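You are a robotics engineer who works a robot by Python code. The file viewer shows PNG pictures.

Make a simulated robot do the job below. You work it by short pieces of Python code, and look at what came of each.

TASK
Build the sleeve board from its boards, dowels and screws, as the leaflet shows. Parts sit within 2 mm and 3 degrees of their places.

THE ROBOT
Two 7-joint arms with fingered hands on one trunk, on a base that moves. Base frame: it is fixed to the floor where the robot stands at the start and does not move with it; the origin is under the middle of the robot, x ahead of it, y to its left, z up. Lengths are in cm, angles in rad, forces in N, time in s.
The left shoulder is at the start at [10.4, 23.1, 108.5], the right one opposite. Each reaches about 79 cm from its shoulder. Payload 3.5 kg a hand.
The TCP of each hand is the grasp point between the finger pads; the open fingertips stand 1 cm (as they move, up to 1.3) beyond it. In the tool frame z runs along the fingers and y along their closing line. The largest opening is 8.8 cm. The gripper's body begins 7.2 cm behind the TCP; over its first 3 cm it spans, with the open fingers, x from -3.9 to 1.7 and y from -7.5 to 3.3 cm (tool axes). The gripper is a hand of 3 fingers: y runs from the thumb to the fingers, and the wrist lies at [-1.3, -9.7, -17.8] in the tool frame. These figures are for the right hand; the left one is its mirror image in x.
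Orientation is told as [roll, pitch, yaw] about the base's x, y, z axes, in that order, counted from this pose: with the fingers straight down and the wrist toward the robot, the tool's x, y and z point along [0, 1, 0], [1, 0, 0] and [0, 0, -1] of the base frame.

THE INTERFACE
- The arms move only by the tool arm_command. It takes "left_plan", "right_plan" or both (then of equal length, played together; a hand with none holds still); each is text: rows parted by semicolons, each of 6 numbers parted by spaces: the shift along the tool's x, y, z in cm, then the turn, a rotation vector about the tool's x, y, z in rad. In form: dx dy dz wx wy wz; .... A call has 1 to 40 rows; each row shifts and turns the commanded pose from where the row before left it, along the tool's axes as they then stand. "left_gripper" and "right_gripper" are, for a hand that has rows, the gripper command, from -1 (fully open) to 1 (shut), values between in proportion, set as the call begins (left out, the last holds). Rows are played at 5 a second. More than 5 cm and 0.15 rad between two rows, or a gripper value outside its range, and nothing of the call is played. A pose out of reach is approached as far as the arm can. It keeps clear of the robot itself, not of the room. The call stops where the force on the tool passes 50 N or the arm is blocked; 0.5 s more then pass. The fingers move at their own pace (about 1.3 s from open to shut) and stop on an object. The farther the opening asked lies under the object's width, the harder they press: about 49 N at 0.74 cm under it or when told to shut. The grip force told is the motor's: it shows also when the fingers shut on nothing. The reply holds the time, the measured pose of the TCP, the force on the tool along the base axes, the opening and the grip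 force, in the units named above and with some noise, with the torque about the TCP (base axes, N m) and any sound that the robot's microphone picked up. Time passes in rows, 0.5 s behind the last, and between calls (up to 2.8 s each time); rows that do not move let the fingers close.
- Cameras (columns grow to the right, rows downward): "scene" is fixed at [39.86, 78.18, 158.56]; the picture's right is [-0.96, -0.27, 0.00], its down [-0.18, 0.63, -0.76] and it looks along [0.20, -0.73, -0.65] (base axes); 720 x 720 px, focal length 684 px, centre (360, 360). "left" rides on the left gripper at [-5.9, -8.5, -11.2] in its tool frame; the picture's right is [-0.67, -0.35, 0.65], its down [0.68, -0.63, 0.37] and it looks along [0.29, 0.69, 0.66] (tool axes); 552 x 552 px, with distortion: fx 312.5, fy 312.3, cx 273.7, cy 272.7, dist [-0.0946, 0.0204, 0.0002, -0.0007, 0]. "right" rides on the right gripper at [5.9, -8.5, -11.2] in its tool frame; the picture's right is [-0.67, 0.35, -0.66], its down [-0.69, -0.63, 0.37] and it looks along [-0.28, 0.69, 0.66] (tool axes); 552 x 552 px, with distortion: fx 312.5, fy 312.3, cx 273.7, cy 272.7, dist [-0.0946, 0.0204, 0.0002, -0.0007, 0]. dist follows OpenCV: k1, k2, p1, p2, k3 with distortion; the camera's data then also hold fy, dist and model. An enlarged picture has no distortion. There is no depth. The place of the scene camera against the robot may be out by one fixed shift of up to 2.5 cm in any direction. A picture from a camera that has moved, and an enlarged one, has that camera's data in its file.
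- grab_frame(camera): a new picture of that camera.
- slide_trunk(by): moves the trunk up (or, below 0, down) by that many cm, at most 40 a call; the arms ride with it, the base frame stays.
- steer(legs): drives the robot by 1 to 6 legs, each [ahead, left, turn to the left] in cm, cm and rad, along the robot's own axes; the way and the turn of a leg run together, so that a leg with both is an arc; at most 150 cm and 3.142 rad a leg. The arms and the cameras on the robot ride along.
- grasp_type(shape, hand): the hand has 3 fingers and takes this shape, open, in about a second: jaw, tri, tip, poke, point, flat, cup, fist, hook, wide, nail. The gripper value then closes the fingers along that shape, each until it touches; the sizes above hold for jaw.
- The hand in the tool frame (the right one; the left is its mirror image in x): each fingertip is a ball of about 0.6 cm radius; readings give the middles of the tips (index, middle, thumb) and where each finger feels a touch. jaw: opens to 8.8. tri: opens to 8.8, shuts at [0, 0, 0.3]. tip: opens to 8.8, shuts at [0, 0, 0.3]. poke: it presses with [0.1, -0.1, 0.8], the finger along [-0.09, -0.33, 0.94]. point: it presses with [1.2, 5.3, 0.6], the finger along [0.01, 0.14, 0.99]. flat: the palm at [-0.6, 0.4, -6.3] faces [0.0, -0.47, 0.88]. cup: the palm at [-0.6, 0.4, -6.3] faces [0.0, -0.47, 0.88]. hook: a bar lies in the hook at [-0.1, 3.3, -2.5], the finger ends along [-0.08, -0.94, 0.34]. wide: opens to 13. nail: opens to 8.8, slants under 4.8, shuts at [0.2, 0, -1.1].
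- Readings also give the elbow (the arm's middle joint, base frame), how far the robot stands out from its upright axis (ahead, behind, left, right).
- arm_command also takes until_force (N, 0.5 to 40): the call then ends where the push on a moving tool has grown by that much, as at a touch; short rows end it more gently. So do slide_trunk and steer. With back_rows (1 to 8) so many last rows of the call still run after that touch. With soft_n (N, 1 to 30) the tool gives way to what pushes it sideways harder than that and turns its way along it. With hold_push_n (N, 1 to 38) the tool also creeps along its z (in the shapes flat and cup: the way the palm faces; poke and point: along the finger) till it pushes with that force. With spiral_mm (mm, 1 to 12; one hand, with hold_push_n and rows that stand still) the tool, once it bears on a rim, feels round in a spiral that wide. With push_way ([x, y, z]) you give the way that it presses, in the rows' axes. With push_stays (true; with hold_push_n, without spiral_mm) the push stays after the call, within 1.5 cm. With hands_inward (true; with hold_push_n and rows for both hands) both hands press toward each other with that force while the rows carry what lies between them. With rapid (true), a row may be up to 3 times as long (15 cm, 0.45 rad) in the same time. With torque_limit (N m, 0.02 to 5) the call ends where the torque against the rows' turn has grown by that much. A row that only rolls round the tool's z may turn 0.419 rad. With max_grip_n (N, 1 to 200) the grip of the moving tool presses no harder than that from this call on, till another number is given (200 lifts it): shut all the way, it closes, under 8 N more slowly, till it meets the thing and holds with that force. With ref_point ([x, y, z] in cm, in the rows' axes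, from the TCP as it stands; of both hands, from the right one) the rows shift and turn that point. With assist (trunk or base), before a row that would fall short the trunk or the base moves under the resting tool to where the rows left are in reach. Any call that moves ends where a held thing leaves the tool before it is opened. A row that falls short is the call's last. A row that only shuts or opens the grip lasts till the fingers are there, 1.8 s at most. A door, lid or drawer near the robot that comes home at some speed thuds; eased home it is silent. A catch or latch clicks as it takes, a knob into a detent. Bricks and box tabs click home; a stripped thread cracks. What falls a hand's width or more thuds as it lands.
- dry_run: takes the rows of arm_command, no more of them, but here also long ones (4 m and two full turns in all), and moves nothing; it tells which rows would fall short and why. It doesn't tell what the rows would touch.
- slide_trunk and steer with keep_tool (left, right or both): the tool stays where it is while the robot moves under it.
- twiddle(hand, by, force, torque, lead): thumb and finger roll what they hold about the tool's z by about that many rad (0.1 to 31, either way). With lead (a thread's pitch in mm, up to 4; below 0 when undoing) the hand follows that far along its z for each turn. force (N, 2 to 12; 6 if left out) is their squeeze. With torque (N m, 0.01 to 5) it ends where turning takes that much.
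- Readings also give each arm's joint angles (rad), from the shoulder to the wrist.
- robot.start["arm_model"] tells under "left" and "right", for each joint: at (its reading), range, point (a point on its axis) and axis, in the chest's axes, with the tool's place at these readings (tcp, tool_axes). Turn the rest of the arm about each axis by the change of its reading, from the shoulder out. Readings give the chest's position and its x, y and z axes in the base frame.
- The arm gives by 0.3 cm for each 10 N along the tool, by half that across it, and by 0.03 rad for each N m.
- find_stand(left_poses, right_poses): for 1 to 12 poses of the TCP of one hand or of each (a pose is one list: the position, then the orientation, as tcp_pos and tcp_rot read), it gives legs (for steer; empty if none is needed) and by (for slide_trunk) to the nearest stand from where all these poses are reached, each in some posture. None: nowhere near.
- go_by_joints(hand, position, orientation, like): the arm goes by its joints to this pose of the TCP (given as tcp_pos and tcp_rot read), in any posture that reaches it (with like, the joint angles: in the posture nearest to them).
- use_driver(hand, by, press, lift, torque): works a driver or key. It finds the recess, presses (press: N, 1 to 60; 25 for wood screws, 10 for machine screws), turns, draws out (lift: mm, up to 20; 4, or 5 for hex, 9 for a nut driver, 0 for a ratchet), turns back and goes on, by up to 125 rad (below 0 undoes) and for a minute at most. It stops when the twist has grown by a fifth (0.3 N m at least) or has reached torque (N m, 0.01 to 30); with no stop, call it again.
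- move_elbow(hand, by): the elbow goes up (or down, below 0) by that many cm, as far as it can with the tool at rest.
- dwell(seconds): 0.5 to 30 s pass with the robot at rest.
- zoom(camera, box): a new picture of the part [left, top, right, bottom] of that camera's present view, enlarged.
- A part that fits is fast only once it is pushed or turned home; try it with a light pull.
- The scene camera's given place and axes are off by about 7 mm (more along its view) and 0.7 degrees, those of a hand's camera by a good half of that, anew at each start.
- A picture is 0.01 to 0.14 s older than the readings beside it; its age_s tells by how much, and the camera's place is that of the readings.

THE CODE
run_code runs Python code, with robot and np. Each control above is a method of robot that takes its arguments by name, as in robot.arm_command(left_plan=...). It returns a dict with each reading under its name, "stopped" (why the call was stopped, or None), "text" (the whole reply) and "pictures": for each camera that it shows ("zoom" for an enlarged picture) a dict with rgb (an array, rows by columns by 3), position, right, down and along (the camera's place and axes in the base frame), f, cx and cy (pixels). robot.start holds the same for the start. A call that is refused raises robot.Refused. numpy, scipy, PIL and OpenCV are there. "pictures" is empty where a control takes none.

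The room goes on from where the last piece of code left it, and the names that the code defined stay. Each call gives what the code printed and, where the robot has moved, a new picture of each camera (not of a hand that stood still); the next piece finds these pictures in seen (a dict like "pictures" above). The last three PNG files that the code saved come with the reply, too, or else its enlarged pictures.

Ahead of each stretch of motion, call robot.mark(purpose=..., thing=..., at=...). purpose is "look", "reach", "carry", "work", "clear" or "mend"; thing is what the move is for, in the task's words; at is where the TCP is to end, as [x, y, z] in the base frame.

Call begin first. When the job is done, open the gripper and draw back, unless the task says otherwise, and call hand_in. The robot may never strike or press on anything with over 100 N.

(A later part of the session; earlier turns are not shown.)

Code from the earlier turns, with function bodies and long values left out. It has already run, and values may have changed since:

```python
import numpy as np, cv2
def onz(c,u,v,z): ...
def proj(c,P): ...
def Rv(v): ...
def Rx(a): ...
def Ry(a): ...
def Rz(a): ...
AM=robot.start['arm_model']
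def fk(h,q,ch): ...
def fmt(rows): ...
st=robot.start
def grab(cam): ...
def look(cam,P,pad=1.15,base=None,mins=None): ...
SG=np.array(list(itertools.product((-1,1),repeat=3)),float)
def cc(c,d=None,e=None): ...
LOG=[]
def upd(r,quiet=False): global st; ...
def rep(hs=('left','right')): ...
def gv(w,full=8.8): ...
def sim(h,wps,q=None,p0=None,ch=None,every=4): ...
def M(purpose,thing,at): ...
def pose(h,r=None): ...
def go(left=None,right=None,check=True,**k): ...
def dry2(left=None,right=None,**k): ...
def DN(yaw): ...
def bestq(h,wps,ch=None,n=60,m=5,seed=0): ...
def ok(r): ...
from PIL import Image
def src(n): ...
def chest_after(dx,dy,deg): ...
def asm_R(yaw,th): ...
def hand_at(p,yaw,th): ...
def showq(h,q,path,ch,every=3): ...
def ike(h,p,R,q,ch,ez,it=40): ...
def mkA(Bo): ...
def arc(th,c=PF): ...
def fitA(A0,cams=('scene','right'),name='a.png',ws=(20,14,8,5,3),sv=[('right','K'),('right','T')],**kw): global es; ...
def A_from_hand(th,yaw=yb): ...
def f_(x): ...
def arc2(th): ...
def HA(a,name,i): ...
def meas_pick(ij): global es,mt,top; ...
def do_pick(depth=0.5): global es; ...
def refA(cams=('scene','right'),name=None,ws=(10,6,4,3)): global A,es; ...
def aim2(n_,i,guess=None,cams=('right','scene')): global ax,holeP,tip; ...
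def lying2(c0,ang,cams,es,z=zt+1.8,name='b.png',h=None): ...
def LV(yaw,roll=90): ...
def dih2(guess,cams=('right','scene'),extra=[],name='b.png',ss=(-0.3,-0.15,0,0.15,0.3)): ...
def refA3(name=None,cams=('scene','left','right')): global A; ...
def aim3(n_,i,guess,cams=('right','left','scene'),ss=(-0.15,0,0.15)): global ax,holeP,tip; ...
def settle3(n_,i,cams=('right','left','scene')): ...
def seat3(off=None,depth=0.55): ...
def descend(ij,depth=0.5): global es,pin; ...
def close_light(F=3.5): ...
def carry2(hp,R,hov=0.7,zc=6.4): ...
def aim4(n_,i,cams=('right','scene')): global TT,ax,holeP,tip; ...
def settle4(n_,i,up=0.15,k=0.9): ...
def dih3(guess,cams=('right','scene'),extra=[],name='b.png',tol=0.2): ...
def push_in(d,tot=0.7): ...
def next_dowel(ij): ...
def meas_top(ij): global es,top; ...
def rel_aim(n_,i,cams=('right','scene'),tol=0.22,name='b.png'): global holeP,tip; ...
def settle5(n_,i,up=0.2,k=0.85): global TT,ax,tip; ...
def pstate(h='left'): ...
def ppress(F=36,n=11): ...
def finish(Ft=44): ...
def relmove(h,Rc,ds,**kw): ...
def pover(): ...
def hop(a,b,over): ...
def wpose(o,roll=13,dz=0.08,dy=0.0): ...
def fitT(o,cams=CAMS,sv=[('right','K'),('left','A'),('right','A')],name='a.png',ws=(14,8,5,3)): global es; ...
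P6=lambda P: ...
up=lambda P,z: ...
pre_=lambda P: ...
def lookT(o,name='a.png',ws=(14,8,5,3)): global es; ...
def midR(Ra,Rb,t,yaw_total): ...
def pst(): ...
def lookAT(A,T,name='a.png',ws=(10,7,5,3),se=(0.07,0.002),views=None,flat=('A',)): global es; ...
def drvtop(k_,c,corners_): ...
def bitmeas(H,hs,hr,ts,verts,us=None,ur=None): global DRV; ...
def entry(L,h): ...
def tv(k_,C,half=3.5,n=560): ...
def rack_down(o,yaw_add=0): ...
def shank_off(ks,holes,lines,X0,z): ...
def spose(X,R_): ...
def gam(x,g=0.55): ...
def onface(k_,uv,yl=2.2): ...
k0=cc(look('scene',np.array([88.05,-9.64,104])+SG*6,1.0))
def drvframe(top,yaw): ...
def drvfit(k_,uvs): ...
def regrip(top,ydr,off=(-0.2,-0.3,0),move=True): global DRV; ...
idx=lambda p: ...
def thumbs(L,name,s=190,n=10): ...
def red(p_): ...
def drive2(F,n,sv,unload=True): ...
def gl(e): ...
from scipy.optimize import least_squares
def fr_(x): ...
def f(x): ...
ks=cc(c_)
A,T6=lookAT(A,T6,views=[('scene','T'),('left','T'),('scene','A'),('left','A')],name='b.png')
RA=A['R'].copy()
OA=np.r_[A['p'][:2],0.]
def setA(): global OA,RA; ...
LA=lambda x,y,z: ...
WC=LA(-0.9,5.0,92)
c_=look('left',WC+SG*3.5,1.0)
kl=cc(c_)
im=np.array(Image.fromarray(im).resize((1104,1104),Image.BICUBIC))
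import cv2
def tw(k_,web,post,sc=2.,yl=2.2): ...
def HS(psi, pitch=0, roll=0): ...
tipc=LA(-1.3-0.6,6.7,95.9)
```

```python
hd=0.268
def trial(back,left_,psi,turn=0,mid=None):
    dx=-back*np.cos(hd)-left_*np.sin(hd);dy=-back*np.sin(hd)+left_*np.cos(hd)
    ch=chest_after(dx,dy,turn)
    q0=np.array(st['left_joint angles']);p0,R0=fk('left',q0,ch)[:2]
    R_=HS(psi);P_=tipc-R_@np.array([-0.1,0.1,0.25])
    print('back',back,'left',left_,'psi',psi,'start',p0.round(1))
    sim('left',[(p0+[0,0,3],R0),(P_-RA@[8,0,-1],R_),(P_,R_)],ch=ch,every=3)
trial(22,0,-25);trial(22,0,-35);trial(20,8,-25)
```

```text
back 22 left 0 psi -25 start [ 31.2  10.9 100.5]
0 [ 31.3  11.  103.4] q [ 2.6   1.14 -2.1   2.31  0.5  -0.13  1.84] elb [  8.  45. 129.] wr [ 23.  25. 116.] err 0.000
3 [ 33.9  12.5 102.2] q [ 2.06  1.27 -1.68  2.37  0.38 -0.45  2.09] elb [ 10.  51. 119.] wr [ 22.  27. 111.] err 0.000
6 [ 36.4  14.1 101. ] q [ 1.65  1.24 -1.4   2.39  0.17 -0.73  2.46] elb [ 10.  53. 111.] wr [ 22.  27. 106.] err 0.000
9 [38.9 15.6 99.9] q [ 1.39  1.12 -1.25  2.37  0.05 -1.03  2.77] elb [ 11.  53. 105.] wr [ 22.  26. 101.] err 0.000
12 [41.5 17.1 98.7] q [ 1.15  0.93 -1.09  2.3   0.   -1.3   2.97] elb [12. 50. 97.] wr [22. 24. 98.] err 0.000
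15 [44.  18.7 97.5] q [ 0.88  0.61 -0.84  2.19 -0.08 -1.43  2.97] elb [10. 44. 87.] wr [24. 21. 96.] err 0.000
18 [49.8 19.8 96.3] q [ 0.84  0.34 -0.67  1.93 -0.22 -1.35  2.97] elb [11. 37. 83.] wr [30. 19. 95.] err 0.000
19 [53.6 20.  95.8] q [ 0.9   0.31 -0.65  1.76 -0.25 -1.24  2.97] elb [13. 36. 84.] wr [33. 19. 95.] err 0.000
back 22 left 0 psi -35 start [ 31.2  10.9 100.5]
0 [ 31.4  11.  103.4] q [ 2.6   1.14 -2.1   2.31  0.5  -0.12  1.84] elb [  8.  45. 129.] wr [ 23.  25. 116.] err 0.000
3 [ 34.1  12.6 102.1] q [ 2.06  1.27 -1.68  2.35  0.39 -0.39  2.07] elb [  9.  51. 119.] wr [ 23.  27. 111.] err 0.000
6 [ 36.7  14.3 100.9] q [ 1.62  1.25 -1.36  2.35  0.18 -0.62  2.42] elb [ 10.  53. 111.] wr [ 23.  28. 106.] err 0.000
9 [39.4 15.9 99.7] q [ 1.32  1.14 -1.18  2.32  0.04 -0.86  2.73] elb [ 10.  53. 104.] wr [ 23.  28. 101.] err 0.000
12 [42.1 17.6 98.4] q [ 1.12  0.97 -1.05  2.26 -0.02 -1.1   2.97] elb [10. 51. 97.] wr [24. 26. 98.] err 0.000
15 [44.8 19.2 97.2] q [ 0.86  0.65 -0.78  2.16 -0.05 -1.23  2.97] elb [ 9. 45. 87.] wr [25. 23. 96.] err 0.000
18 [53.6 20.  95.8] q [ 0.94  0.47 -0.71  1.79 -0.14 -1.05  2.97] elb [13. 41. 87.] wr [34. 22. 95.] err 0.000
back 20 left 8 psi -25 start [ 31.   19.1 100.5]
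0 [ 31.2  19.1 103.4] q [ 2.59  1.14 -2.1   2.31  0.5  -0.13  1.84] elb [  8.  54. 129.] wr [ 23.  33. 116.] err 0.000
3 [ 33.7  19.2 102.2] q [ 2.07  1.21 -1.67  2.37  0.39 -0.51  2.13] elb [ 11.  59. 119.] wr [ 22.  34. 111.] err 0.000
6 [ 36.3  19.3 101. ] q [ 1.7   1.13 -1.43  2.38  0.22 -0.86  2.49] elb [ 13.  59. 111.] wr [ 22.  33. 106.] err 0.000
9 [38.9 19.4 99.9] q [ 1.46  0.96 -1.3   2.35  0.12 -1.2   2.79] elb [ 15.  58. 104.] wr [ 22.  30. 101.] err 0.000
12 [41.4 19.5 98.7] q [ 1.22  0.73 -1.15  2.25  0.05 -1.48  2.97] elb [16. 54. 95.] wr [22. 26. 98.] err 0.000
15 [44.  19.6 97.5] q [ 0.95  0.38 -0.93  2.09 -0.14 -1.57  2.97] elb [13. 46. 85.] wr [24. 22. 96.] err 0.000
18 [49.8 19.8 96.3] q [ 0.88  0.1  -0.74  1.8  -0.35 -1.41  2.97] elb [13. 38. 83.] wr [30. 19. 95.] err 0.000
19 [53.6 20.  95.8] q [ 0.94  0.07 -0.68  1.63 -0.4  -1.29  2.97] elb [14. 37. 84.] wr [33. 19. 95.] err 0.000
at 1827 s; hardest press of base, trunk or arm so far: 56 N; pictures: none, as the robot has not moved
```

```python
last=None
for e in LOG:
    b=e.get('robot x, y, heading')
    if b is not None and (last is None or np.abs(np.array(b)-last).max()>0.5): print(e['clock'],b);last=np.array(b)
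def trial(back,left_,psi,roll,turn=0,pitch=0):
    dx=-back*np.cos(hd)-left_*np.sin(hd);dy=-back*np.sin(hd)+left_*np.cos(hd)
    ch=chest_after(dx,dy,turn)
    q0=np.array(st['left_joint angles']);p0,R0=fk('left',q0,ch)[:2]
    R_=HS(psi,pitch,roll);P_=tipc-R_@np.array([-0.1,0.1,0.25])
    print('back',back,'left',left_,'psi',psi,'roll',roll,'start',p0.round(1))
    sim('left',[(p0+[0,0,3],R0),(P_-RA@[8,0,-1],R_),(P_,R_)],ch=ch,every=5)
trial(13,0,-30,-12);trial(16,0,-30,-12);trial(20,0,-30,-12);trial(16,0,-30,-20)
print(onz(cc(seen['scene']) if 'scene' in seen else ks,430,700,86.9) if False else '')
k0=cc(robot.grab_frame(camera='scene')['pictures']['scene'])
for uv in [(428,700),(462,500),(500,295)]: print(onz(k0,*uv,86.9))
```

```text
3.1 [0.19, -0.13, -0.002]
258.4 [-9.22, 0.42, -0.003]
489.3 [2.5, 7.56, 0.0]
776.5 [9.48, 7.45, -0.007]
945.9 [12.34, 7.66, 0.269]
1213.4 [12.57, 8.22, 0.273]
1309.4 [0.8, 6.28, 0.002]
1472.9 [11.54, 7.61, 0.27]
1607.0 [12.36, 7.85, 0.269]
back 13 left 0 psi -30 roll -12 start [ 39.8  13.3 100.5]
0 [ 39.9  13.3 103.4] q [ 2.6   1.14 -2.11  2.31  0.5  -0.12  1.84] elb [ 17.  48. 129.] wr [ 31.  27. 116.] err 0.000
5 [ 41.5  15.1 101.6] q [ 1.85  1.29 -1.53  2.46  0.3  -0.64  2.37] elb [ 18.  55. 115.] wr [ 29.  29. 108.] err 0.000
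10 [43.1 16.9 99.7] q [ 0.45 -0.15 -0.17  2.48  0.8  -1.51  1.17] elb [11. 26. 77.] wr [ 26.  28. 102.] err 0.000
15 [44.7 18.6 97.9] q [ 0.18 -0.37 -0.35  2.45  0.22 -1.15  1.46] elb [ 5. 18. 78.] wr [25. 23. 98.] err 0.000
20 [53.6 20.  95.8] q [ 0.41 -0.37 -0.27  2.11 -0.16 -1.02  2.01] elb [11. 19. 79.] wr [33. 20. 97.] err 0.000
back 16 left 0 psi -30 roll -12 start [ 36.9  12.5 100.5]
0 [ 37.   12.6 103.4] q [ 2.6   1.14 -2.11  2.31  0.5  -0.12  1.84] elb [ 14.  47. 129.] wr [ 29.  26. 116.] err 0.000
5 [ 39.4  14.5 101.6] q [ 1.84  1.28 -1.52  2.43  0.3  -0.61  2.35] elb [ 15.  54. 115.] wr [ 27.  29. 108.] err 0.000
10 [41.8 16.5 99.7] q [ 1.39  1.15 -1.27  2.47  0.14 -1.11  2.92] elb [ 16.  55. 105.] wr [ 25.  27. 102.] err 0.000
15 [44.2 18.5 97.9] q [ 0.84  0.68 -0.82  2.41  0.12 -1.49  2.97] elb [14. 47. 87.] wr [24. 23. 98.] err 0.000
20 [53.6 20.  95.8] q [ 0.79  0.32 -0.62  2.03 -0.01 -1.39  2.97] elb [16. 38. 82.] wr [33. 20. 97.] err 0.000
back 20 left 0 psi -30 roll -12 start [ 33.1  11.4 100.5]
0 [ 33.2  11.5 103.4] q [ 2.6   1.14 -2.11  2.31  0.5  -0.12  1.84] elb [ 10.  46. 129.] wr [ 25.  25. 116.] err 0.000
5 [ 36.7  13.8 101.6] q [ 1.83  1.28 -1.51  2.39  0.3  -0.57  2.32] elb [ 12.  53. 115.] wr [ 24.  28. 108.] err 0.000
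10 [40.2 16.1 99.7] q [ 1.38  1.14 -1.23  2.39  0.13 -1.02  2.87] elb [ 13.  54. 105.] wr [ 23.  27. 102.] err 0.000
15 [43.6 18.3 97.9] q [ 0.89  0.7  -0.81  2.3   0.13 -1.39  2.97] elb [11. 47. 88.] wr [24. 23. 98.] err 0.000
20 [53.6 20.  95.8] q [ 0.87  0.33 -0.6   1.88  0.   -1.29  2.97] elb [14. 38. 84.] wr [33. 20. 97.] err 0.000
back 16 left 0 psi -30 roll -20 start [ 36.9  12.5 100.5]
0 [ 37.   12.5 103.4] q [ 2.6   1.14 -2.11  2.31  0.5  -0.12  1.84] elb [ 14.  47. 129.] wr [ 29.  26. 116.] err 0.000
5 [ 39.3  14.4 101.7] q [ 1.88  1.29 -1.55  2.42  0.34 -0.58  2.33] elb [ 15.  54. 116.] wr [ 27.  29. 109.] err 0.000
10 [41.6 16.3 99.9] q [ 1.44  1.17 -1.29  2.47  0.2  -1.06  2.91] elb [ 16.  55. 106.] wr [ 25.  28. 103.] err 0.000
15 [43.9 18.2 98.2] q [ 0.87  0.72 -0.8   2.43  0.25 -1.48  2.97] elb [14. 48. 88.] wr [24. 24. 99.] err 0.000
20 [49.8 19.8 96.3] q [ 0.7   0.25 -0.57  2.19  0.11 -1.55  2.97] elb [14. 36. 80.] wr [30. 20. 98.] err 0.000
21 [53.6 20.  95.8] q [ 0.78  0.25 -0.55  2.04  0.1  -1.45  2.97] elb [16. 36. 82.] wr [33. 21. 98.] err 0.000

Traceback (most recent call last):
  File "code686", line 14, in <module>
    k0=cc(robot.grab_frame(camera='scene')['pictures']['scene'])
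KeyError: 'cam'
at 1827 s; hardest press of base, trunk or arm so far: 56 N; pictures: none, as the robot has not moved
```

```python
p,R=pose('left')
M('clear','top board',p+[-1,0,3.5])
ok(go(left=[(p+[0,0,1.8],R),(p+[-1.0,0.3,3.5],R)],v=1.2))
M('reach','web',tipc)
r=upd(robot.steer(legs=[[-21,0,0]]),True);rep(('left','right'));print(st['robot x, y, heading'],r['stopped'])
```

```text
rows 6
t 1829.0 stopped: None
  left [51.71, 16.99, 102.6] [ -5.4 -20.9 -48.3] F [-0.2, 0.2, -0.4] M [0.01, -0.01, 0.03] w 0.0 gf 0.1 elb [28.46, 50.53, 129.7] q [ 2.66  1.13 -2.15  2.34  0.52 -0.11  1.82]
  | left joints allow a turn about the tool's z of: [6.283, -2.269]
  | hardest press of base, trunk or arm so far: 56 N
  | stops so far: 6, the hardest at 54 N
t 1831.2 stopped: None
  left [31.65, 11.49, 102.6] [ -5.4 -20.9 -48.1] F [-0.7, 0.1, 0.4] M [0.04, 0.03, -0.01] w 0.0 gf 0.0 elb [8.54, 45.17, 129.99] q [ 2.66  1.13 -2.15  2.34  0.52 -0.11  1.82]
  right [67.06, -13.83, 111.08] [-3.5 -6.4 30.5] F [-1.7, 0.4, 0.0] M [-0.01, 0.01, 0.0] w 7.53 gf 0.1 elb [33.62, -32.23, 115.64] q [ 1.8   1.28 -1.    1.17 -2.04  1.49  2.76]
  | hardest press of base, trunk or arm so far: 56 N
  | stops so far: 6, the hardest at 54 N
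[-7.72, 2.21, 0.272] None
at 1831 s; hardest press of base, trunk or arm so far: 56 N; pictures: scene, right, left
```

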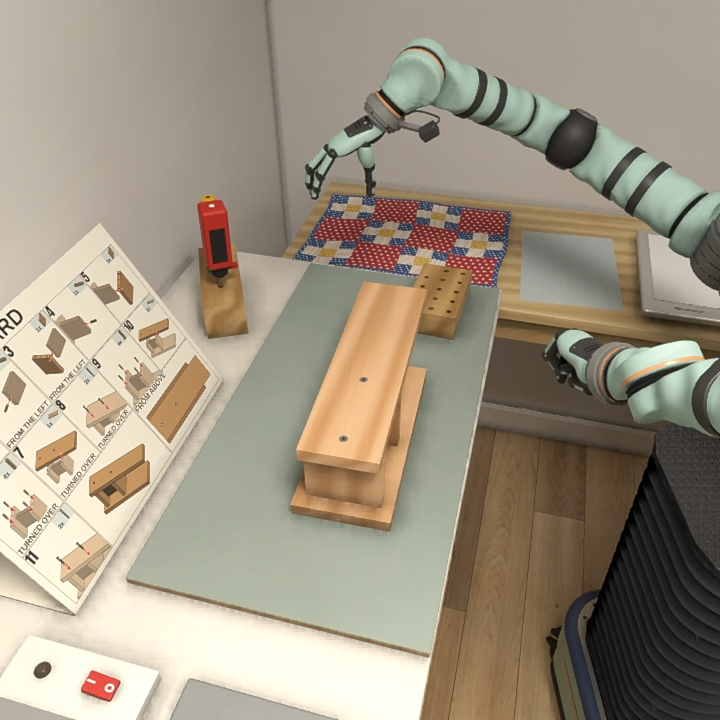

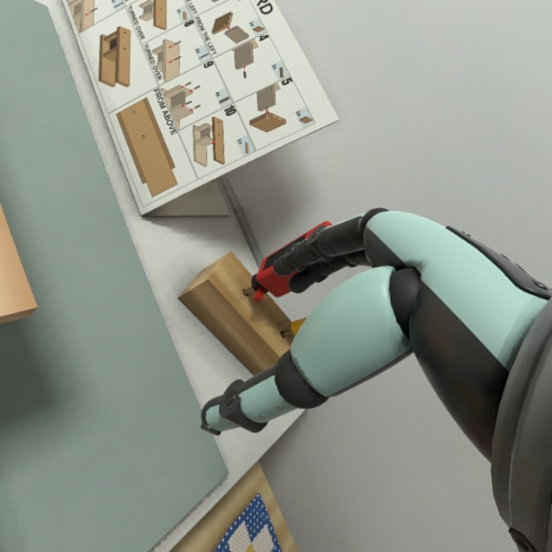

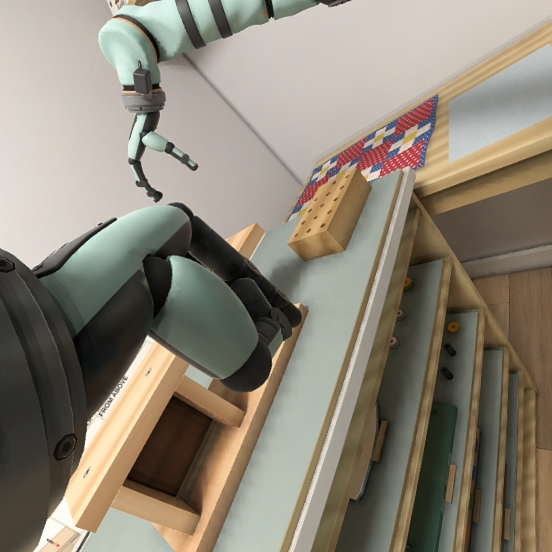

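```python
RW=HS(-30,0,-10);ftip=np.array([-0.1,0.1,0.25])
tipc=LA(-1.25-0.6,6.9,95.9);PW=tipc-RW@ftip
PRE=PW-RA@np.array([5.0,0,0])
RS=DN(80);PS_=LA(1.0,3.5,99.74+0.9+0.8)
WL=[(PRE-RA@np.array([3.5,0,-1.2]),RW),(PRE,RW)]
WR=[(np.array([60,8,106.5]),DN(70)),(PS_,RS)]
print(dry2(left=WL+[(PW,RW)]));print(dry2(right=WR))
sim('left',WL+[(PW,RW)]);sim('right',WR)
k0=grab('scene') if 'grab' in globals() else None
print(type(k0))
```

```text
every row is in reach
left fingertips at the last pose, as now bent (base frame): [[53.9, 20.0, 96.1], [50.0, 21.8, 95.2], [50.5, 21.7, 96.4]]
every row is in reach
right fingertips at the last pose, as now bent (base frame): [[57.0, 21.3, 101.3], [58.4, 21.1, 101.3], [56.0, 12.5, 101.3]]
0 [ 32.1  12.  102.5] q [ 2.5   1.2  -2.03  2.36  0.52 -0.21  1.87] elb [  9.  48. 127.] wr [ 23.  26. 114.] err 0.000
4 [ 35.3  13.8 101.2] q [ 1.86  1.3  -1.55  2.41  0.31 -0.56  2.3 ] elb [ 10.  53. 116.] wr [ 23.  28. 108.] err 0.000
8 [38.4 15.7 99.9] q [ 1.46  1.2  -1.29  2.41  0.13 -0.91  2.77] elb [ 11.  54. 107.] wr [ 22.  28. 103.] err 0.000
12 [41.5 17.6 98.6] q [ 1.08  0.94 -0.99  2.35  0.13 -1.26  2.97] elb [11. 51. 96.] wr [23. 25. 99.] err 0.000
16 [44.6 19.5 97.3] q [ 0.77  0.48 -0.68  2.23  0.06 -1.46  2.97] elb [10. 41. 83.] wr [24. 21. 98.] err 0.000
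19 [53.7 20.2 95.8] q [ 0.89  0.35 -0.61  1.86 -0.03 -1.25  2.97] elb [14. 38. 84.] wr [33. 21. 96.] err 0.000
0 [ 65.7 -10.3 110.6] q [ 1.8   1.24 -1.    1.19 -2.    1.5   2.71] elb [ 35. -31. 115.] wr [ 57. -17. 127.] err 0.000
4 [ 61.3   3.8 107.4] q [ 1.84  0.96 -1.01  1.1  -1.86  1.55  2.44] elb [ 38. -23. 114.] wr [ 57.  -5. 125.] err 0.000
8 [ 56.9  16.9 101.4] q [ 1.83  0.64 -1.03  0.95 -1.81  1.49  2.28] elb [ 39. -14. 112.] wr [ 56.   7. 119.] err 0.000
<class 'dict'>
at 1831 s; hardest press of base, trunk or arm so far: 56 N; pictures: scene
```

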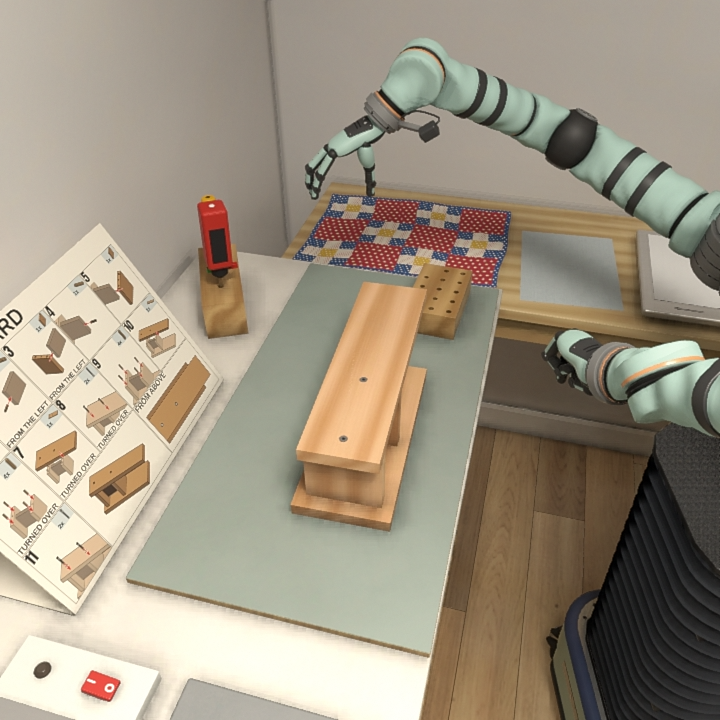

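```python
kcur=grab('left');rgb=robot.grab_frame(camera='left')['pictures']['left']['rgb']
pl,Rl=pose('left')
def overlay(psi,roll,yl,z=95.9):
    R_=HS(psi,0,roll);P_=LA(-1.85,yl,z)-R_@ftip
    im=rgb.copy()
    def seg(a,b,col):
        X=np.array([LA(*(np.array(a)+(np.array(b)-a)*t)) for t in np.linspace(0,1,30)]);Y=pl+((X-P_)@R_)@Rl.T
        for u in proj(kcur,Y):
            if np.isfinite(u).all() and abs(u).max()<2000: cv2.circle(im,(int(u[0]),int(u[1])),1,col,-1)
    for y_ in (2.2,11.2):
        seg((-0.9,y_,89.95),(-0.9,y_,96.95),(255,0,0));seg((-5,y_,88.975),(-5,y_,97.95),(0,0,255));seg((-5,y_,88.975),(0,y_,88.975),(0,0,255))
    for z_ in (89.95,96.95): seg((-0.9,2.2,z_),(-0.9,11.2,z_),(255,0,0))
    seg((-5,0,97.95),(-5,14,97.95),(0,255,0))
    cv2.putText(im,'%d %d %.1f'%(psi,roll,yl),(10,30),0,0.8,(0,0,0),2)
    return im
Image.fromarray(np.vstack([np.hstack([overlay(-10,-10,5.5),overlay(-20,-10,4.7),overlay(-35,-10,4.4)]),np.hstack([overlay(0,0,6.3),overlay(-20,0,4.7),overlay(-40,0,4.4)])])).save('a.png')
```

```text
at 1831 s; hardest press of base, trunk or arm so far: 56 N; pictures: a.png
```

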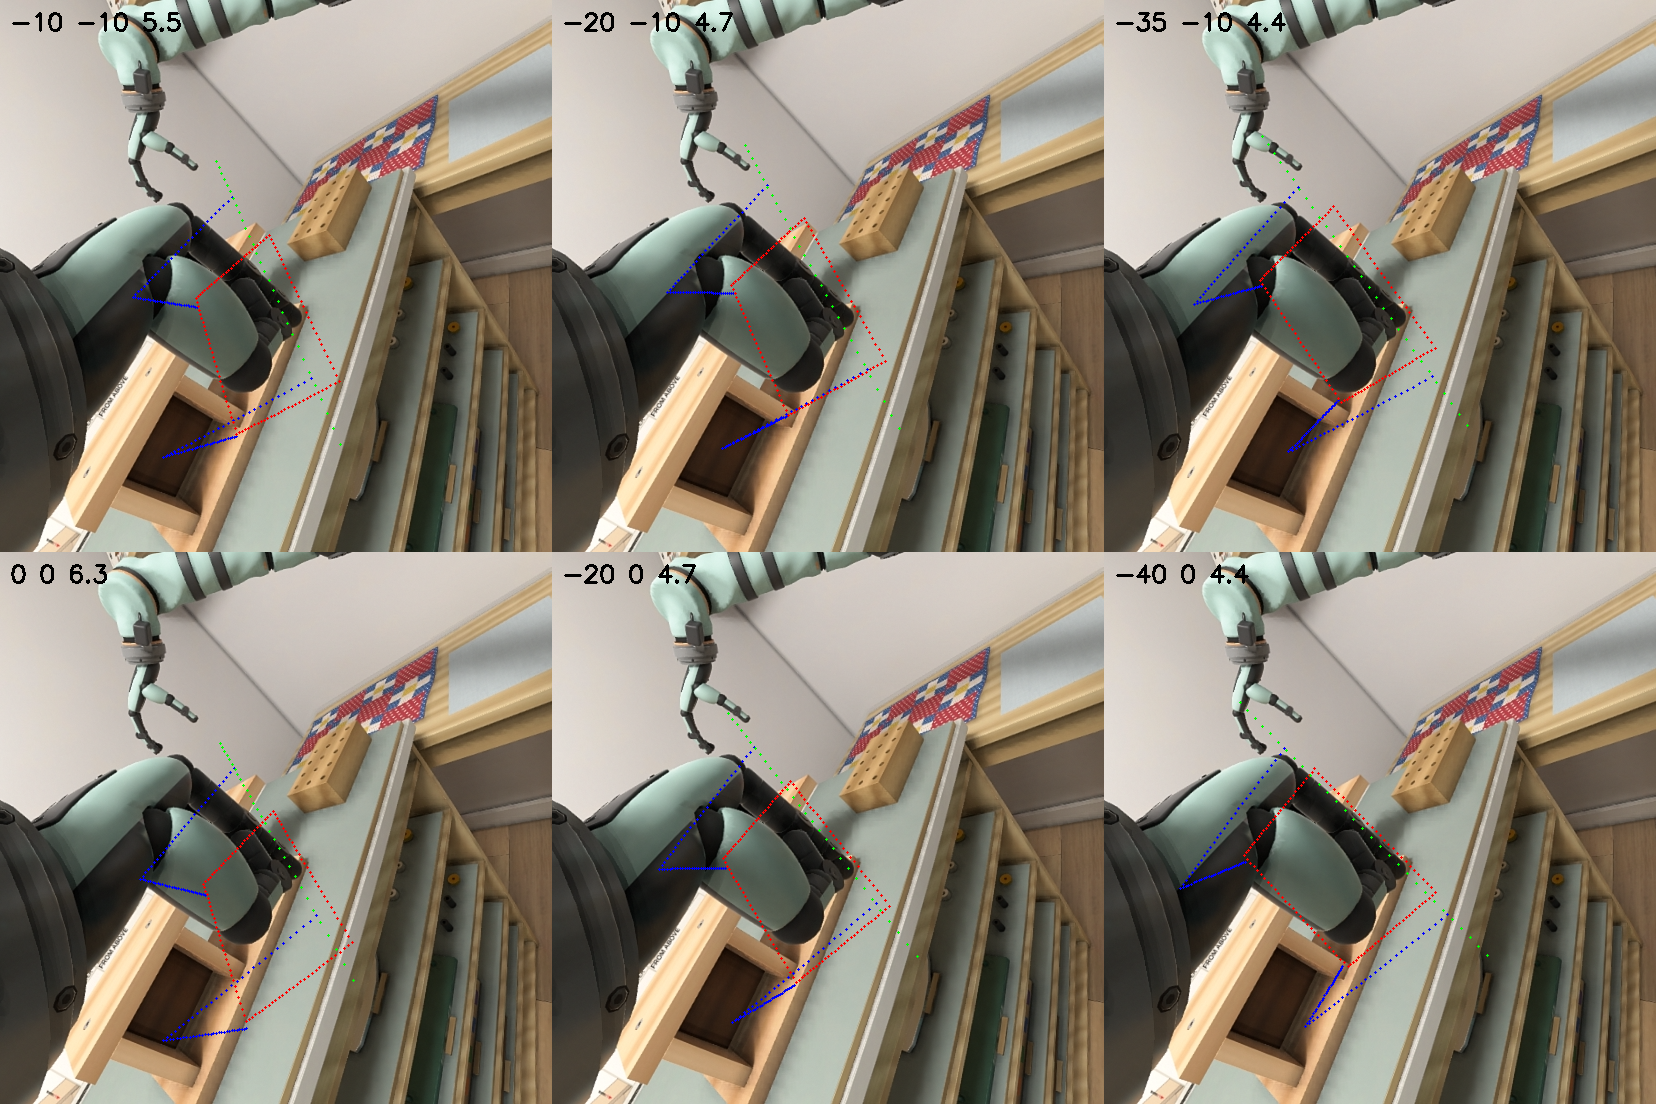

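```python
RW=HS(-10,0,-10)
tipc=LA(-1.25-0.6,6.2,96.1);PW=tipc-RW@ftip
PRE=PW-RA@np.array([4.6,0,0.0])
WL=[(PRE-RA@np.array([4.0,0,-1.2]),RW),(PRE,RW)]
t=dry2(left=WL+[(PW,RW)]);print(t)
if t.startswith('every row'):
    M('reach','web',PW)
    ok(go(left=WL,right=WR,rg=gv(1.5),v=2.6,w=0.11,still=1))
    print(st['left_fingertips'],st['right_fingertips'],PRE)
```

```text
every row is in reach
left fingertips at the last pose, as now bent (base frame): [[54.0, 19.4, 96.3], [49.7, 19.6, 95.4], [50.3, 19.8, 96.6]]
rows 27
t 1837.5 stopped: None
  left [48.86, 19.13, 96.25] [-90.    9.9  79.8] F [0.4, -0.1, 1.1] M [-0.04, -0.02, 0.0] w 0.0 gf 0.0 elb [11.18, 27.76, 80.49] q [ 0.75  0.   -0.59  1.92 -0.39 -1.61  3.  ]
  right [56.59, 16.82, 101.95] [ 0.  -0.1 79.9] F [0.4, -0.2, -0.5] M [0.01, -0.05, 0.02] w 1.49 gf 0.0 elb [38.57, -14.55, 111.81] q [ 1.83  0.65 -1.02  0.99 -1.82  1.49  2.31]
  | left joints allow a turn about the tool's z of: [5.585, -0.349]
  | right joints allow a turn about the tool's z of: [0.524, -0.349]
  | hardest press of base, trunk or arm so far: 56 N
  | stops so far: 6, the hardest at 54 N
[[-0.19, -0.04, 0.34], [0.73, -0.31, -3.87], [-0.55, -0.31, -3.36]] [[0.55, 1.36, 0.31], [-0.95, 1.31, 0.33], [0.02, -1.45, 0.28]] [49.114 19.201 96.019]
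at 1838 s; hardest press of base, trunk or arm so far: 56 N; pictures: scene, right, left
```

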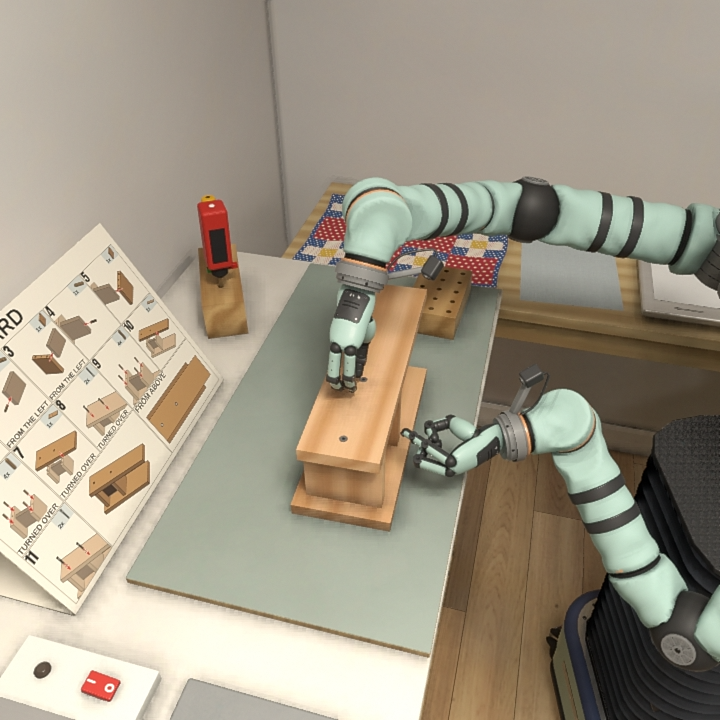

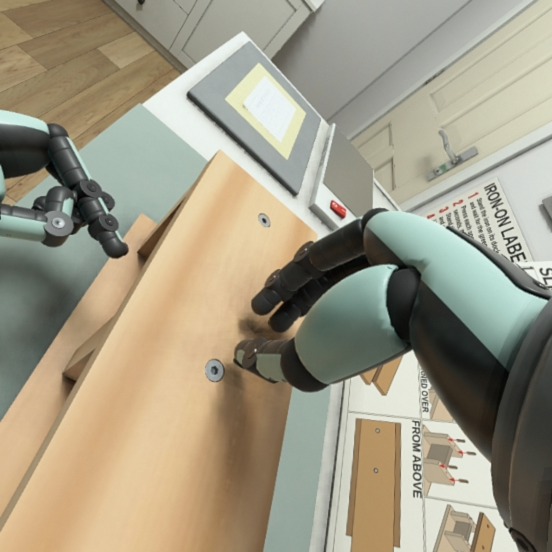

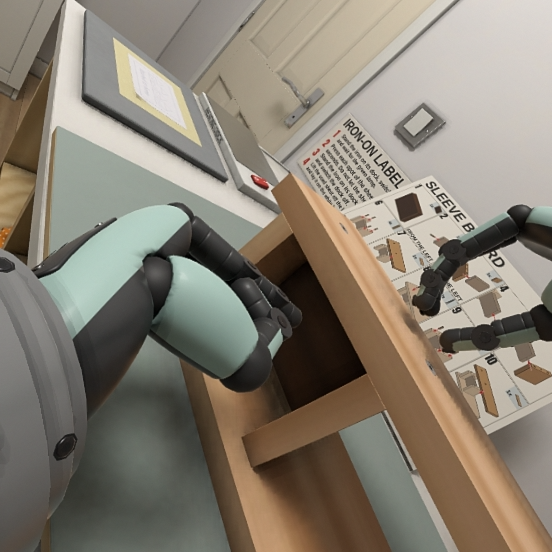

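```python
p,R=pose('right')
M('work','top board',p+[0,0,-1.4])
r=ok(upd(robot.arm_command(right_plan=fmt([np.r_[R.T@np.array([0,0,-0.45]),0,0,0]]*2+[np.zeros(6)]*6),hold_push_n=12,push_way=list(R.T@np.array([0,0,-1.])),push_stays=True),True));rep(('right','left'));print(st['right_fingertips'])
def webshot(name='a.png',X=None,r=3.3):
    X=LA(-2.2,3.0,90.6) if X is None else X
    c_=look('left',X+SG*r,1.0);k_=cc(c_)
    im=c_['rgb'].astype(float);im=(255*np.clip(im/np.percentile(im,97),0,1)**0.55).astype(np.uint8)
    Image.fromarray(im).resize((1104,1104),Image.BICUBIC).save(name);return k_,c_['rgb']
kw0,iw0=webshot()
kq0,iq0=webshot('b.png',LA(-2.5,11.2,95),2.8)
```

```text
t 1839.6 stopped: None
  right [56.71, 16.79, 100.73] [-0.1 -0.1 79.9] F [1.9, 0.4, 10.2] M [-0.03, 0.01, 0.02] w 1.62 gf 0.1 elb [38.49, -14.72, 111.4] q [ 1.81  0.65 -1.02  1.   -1.83  1.48  2.31]
  left [48.83, 19.11, 96.27] [-89.9   9.7  79.5] F [0.5, 0.4, -0.6] M [-0.02, 0.01, -0.02] w 0.0 gf 0.0 elb [11.18, 27.76, 80.49] q [ 0.75  0.   -0.59  1.92 -0.39 -1.61  3.  ]
  | right_touch: [[0.61, 1.47, 1.0], [-0.68, 1.21, 1.06], [0.34, -1.71, 0.99]]
  | right joints allow a turn about the tool's z of: [0.524, -0.349]
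  | hardest press of base, trunk or arm so far: 56 N
  | stops so far: 6, the hardest at 54 N
[[0.55, 1.36, 0.31], [-0.95, 1.31, 0.33], [0.02, -1.45, 0.28]]
at 1840 s; hardest press of base, trunk or arm so far: 56 N; pictures: scene, right, a.png, b.png
```

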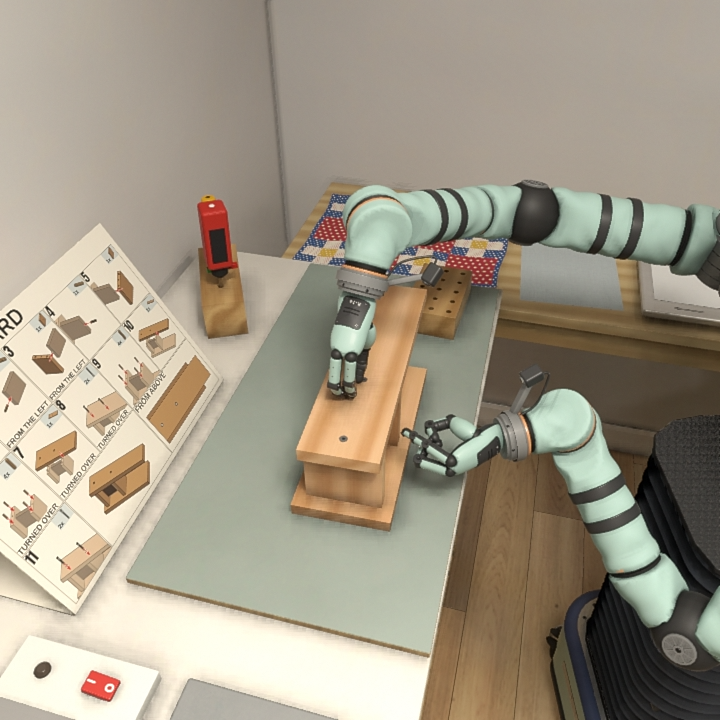

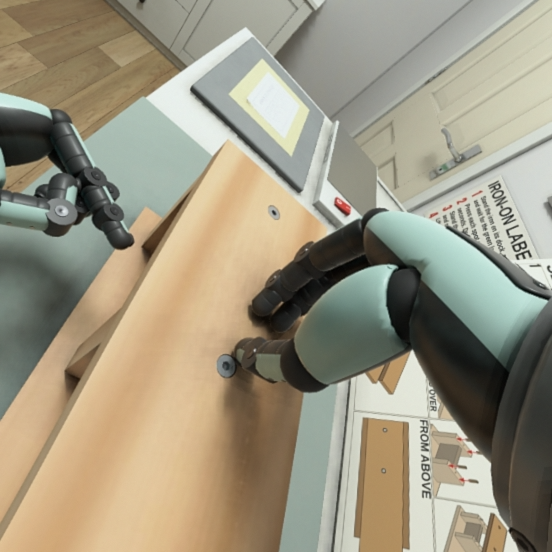

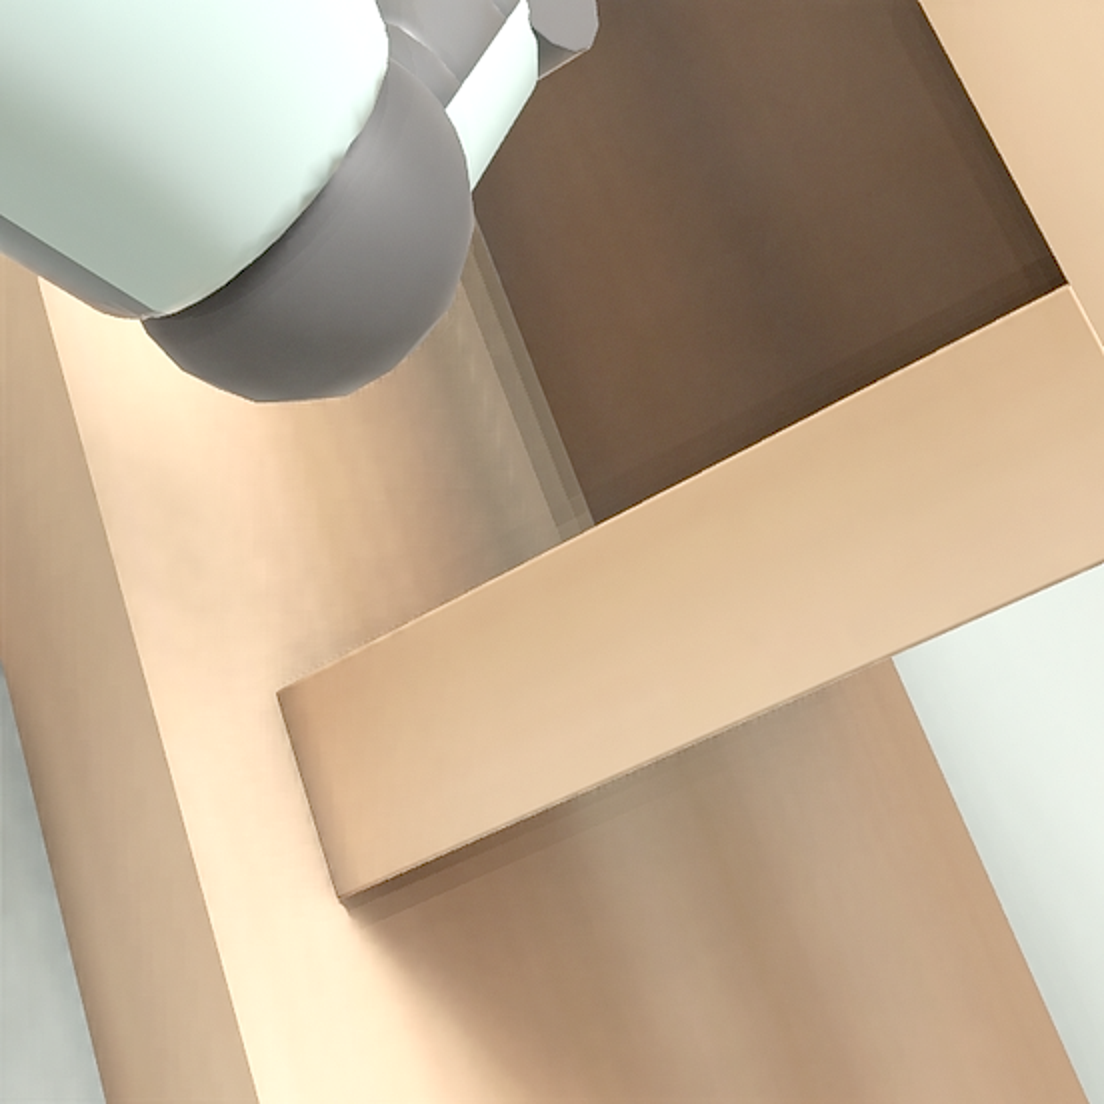

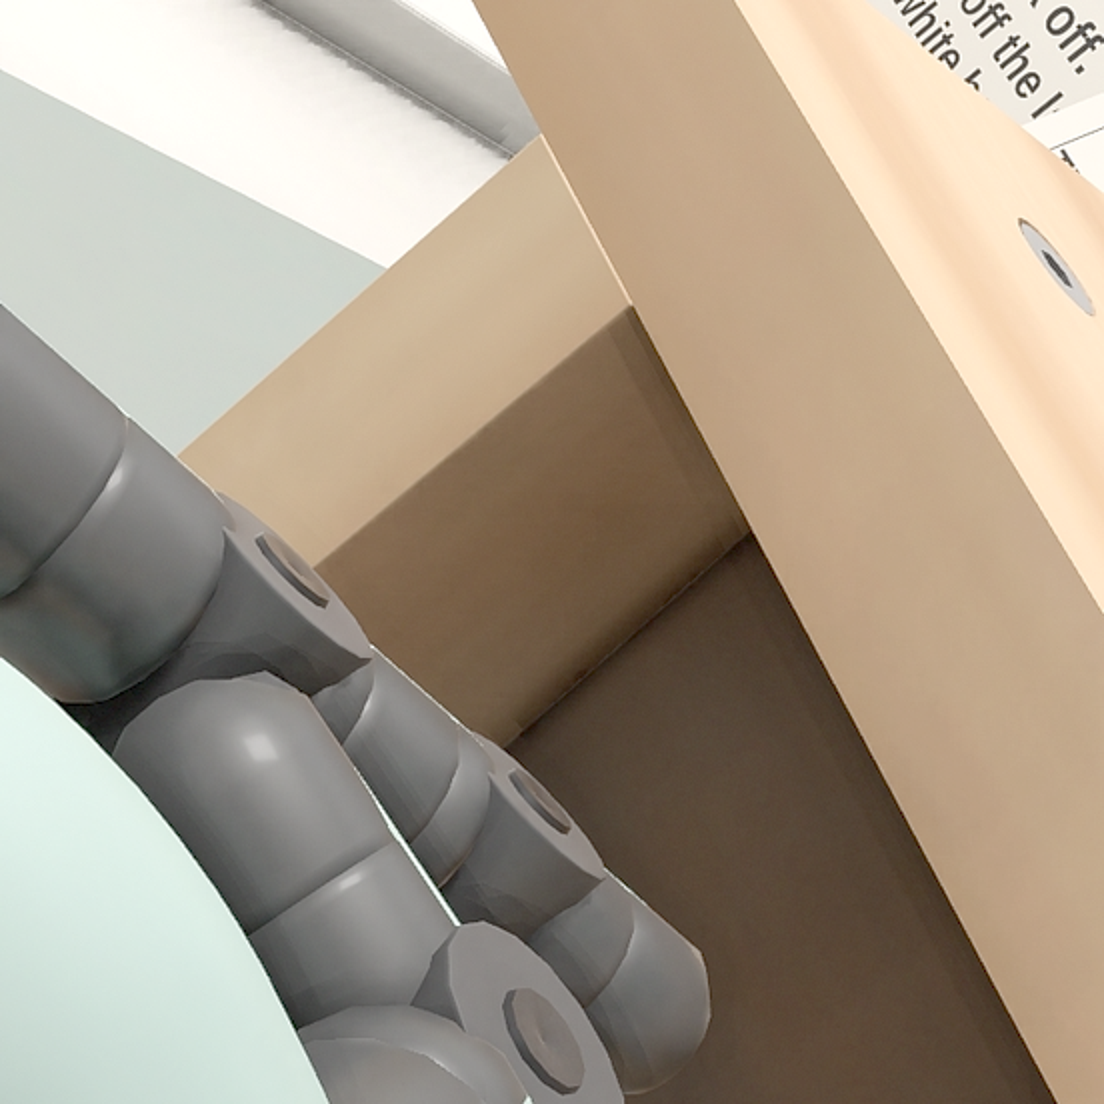

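```python
print(kw0.keys())
def webtw(k_,corn,edge,sc=2.):
    Cw=np.array([LA(-5,2.2,88.975),LA(-5,0.4,88.975),LA(-5,2.2,97.975)]);U=np.array(corn)/sc-0.25
    c0=Cw.mean(0)
    def T_(x,X): return c0+(X-c0)@Rv(x[:3]).T+x[3:]
    s=least_squares(lambda x:np.r_[(proj(k_,T_(x,Cw))-U).ravel()/0.6,x[:3]/0.006,x[3:]/0.2],np.zeros(6)+1e-6);x=s.x
    out=[]
    for u in edge:
        u=np.array(u)/sc-0.25
        def f(v):
            th=np.radians(v[0]);X=LA(-0.9*np.cos(th)+3.5*np.sin(th),v[1],93.475-3.5*np.cos(th)-0.9*np.sin(th));return proj(k_,T_(x,X[None]))[0]-u
        out.append(least_squares(f,[5,4]).x)
    print('fit',np.degrees(x[:3]).round(2),x[3:].round(2),'res',(s.fun[:6]*0.6).round(1),'twist(top near +),y',np.round(out,2).tolist());return np.mean(out,0)[0]
webtw(kw0,[(277,693),(339,901),(1068,285)],[(473,218),(594,524)])
tw(kq0,[(508,747),(750,533)],[(314,569),(632,306)],yl=11.2)
```

```text
dict_keys(['position', 'right', 'down', 'along', 'f', 'cx', 'cy', 'age_s', 'rgb', 'cam'])
fit [-0.04 -0.01 -0.01] [ 0.02  0.04 -0.12] res [-0.1 -0.2  0.1  0.1  0.   0. ] twist(top near +),y [[8.1, 6.39], [9.01, 2.69]]
web [[-0.88, 93.23], [-1.32, 96.49]] post [[-5.14, 94.57], [-5.12, 97.91]] web -7.8 post 0.3 twist -8.1
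at 1840 s; hardest press of base, trunk or arm so far: 56 N; pictures: none, as the robot has not moved
```

```python
def ltip():
    p,R=pose('left');t=p+R@np.array(st['left_fingertips'][0]);return RA.T@(t-OA)
print('tip local',ltip().round(2))
p,R=pose('left');ex=RA[:,0]
M('work','web',p+ex*5.2+[0,0,-0.45])
steps=[ex*0.9+[0,0,-0.25],ex*1.2+[0,0,-0.2],ex*1.1,ex*0.7,ex*0.4,ex*0.25,ex*0.15,ex*0.1]
r=upd(robot.arm_command(left_plan=fmt([np.r_[R.T@s_,0,0,0] for s_ in steps]+[np.zeros(6)]*2),until_force=3),True);rep(('left',));print('tip local',ltip().round(2),st['left_fingertips'])
kw1,iw1=webshot()
```

```text
tip local [-6.68  5.98 96.46]
t 1842.8 stopped: stopped in row 9 (left hand): the force on the tool changed by as much as was asked; the commanded pose now lies on the row's line, as far along as the tool got
  left [53.57, 19.46, 95.68] [-90.    9.9  79.6] F [-0.5, 0.2, -0.7] M [-0.03, 0.0, 0.01] w 0.0 gf 0.1 elb [13.35, 26.67, 82.11] q [ 0.84 -0.03 -0.51  1.72 -0.44 -1.47  3.  ]
  | right_touch: [[0.55, 1.79, 1.07], -, [0.34, -1.77, 0.96]]
  | left joints allow a turn about the tool's z of: [5.585, -0.349]
  | hardest press of base, trunk or arm so far: 56 N
  | stops so far: 6, the hardest at 54 N
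  | stopped in row 9 (left hand): the force on the tool changed by as much as was asked; the commanded pose now lies on the row's line, as far along as the tool got
tip local [-2.15  6.13 95.94] [[-0.24, -0.12, 0.13], [0.73, -0.31, -3.87], [-0.55, -0.31, -3.36]]
at 1843 s; hardest press of base, trunk or arm so far: 56 N; pictures: scene, left, a.png
```

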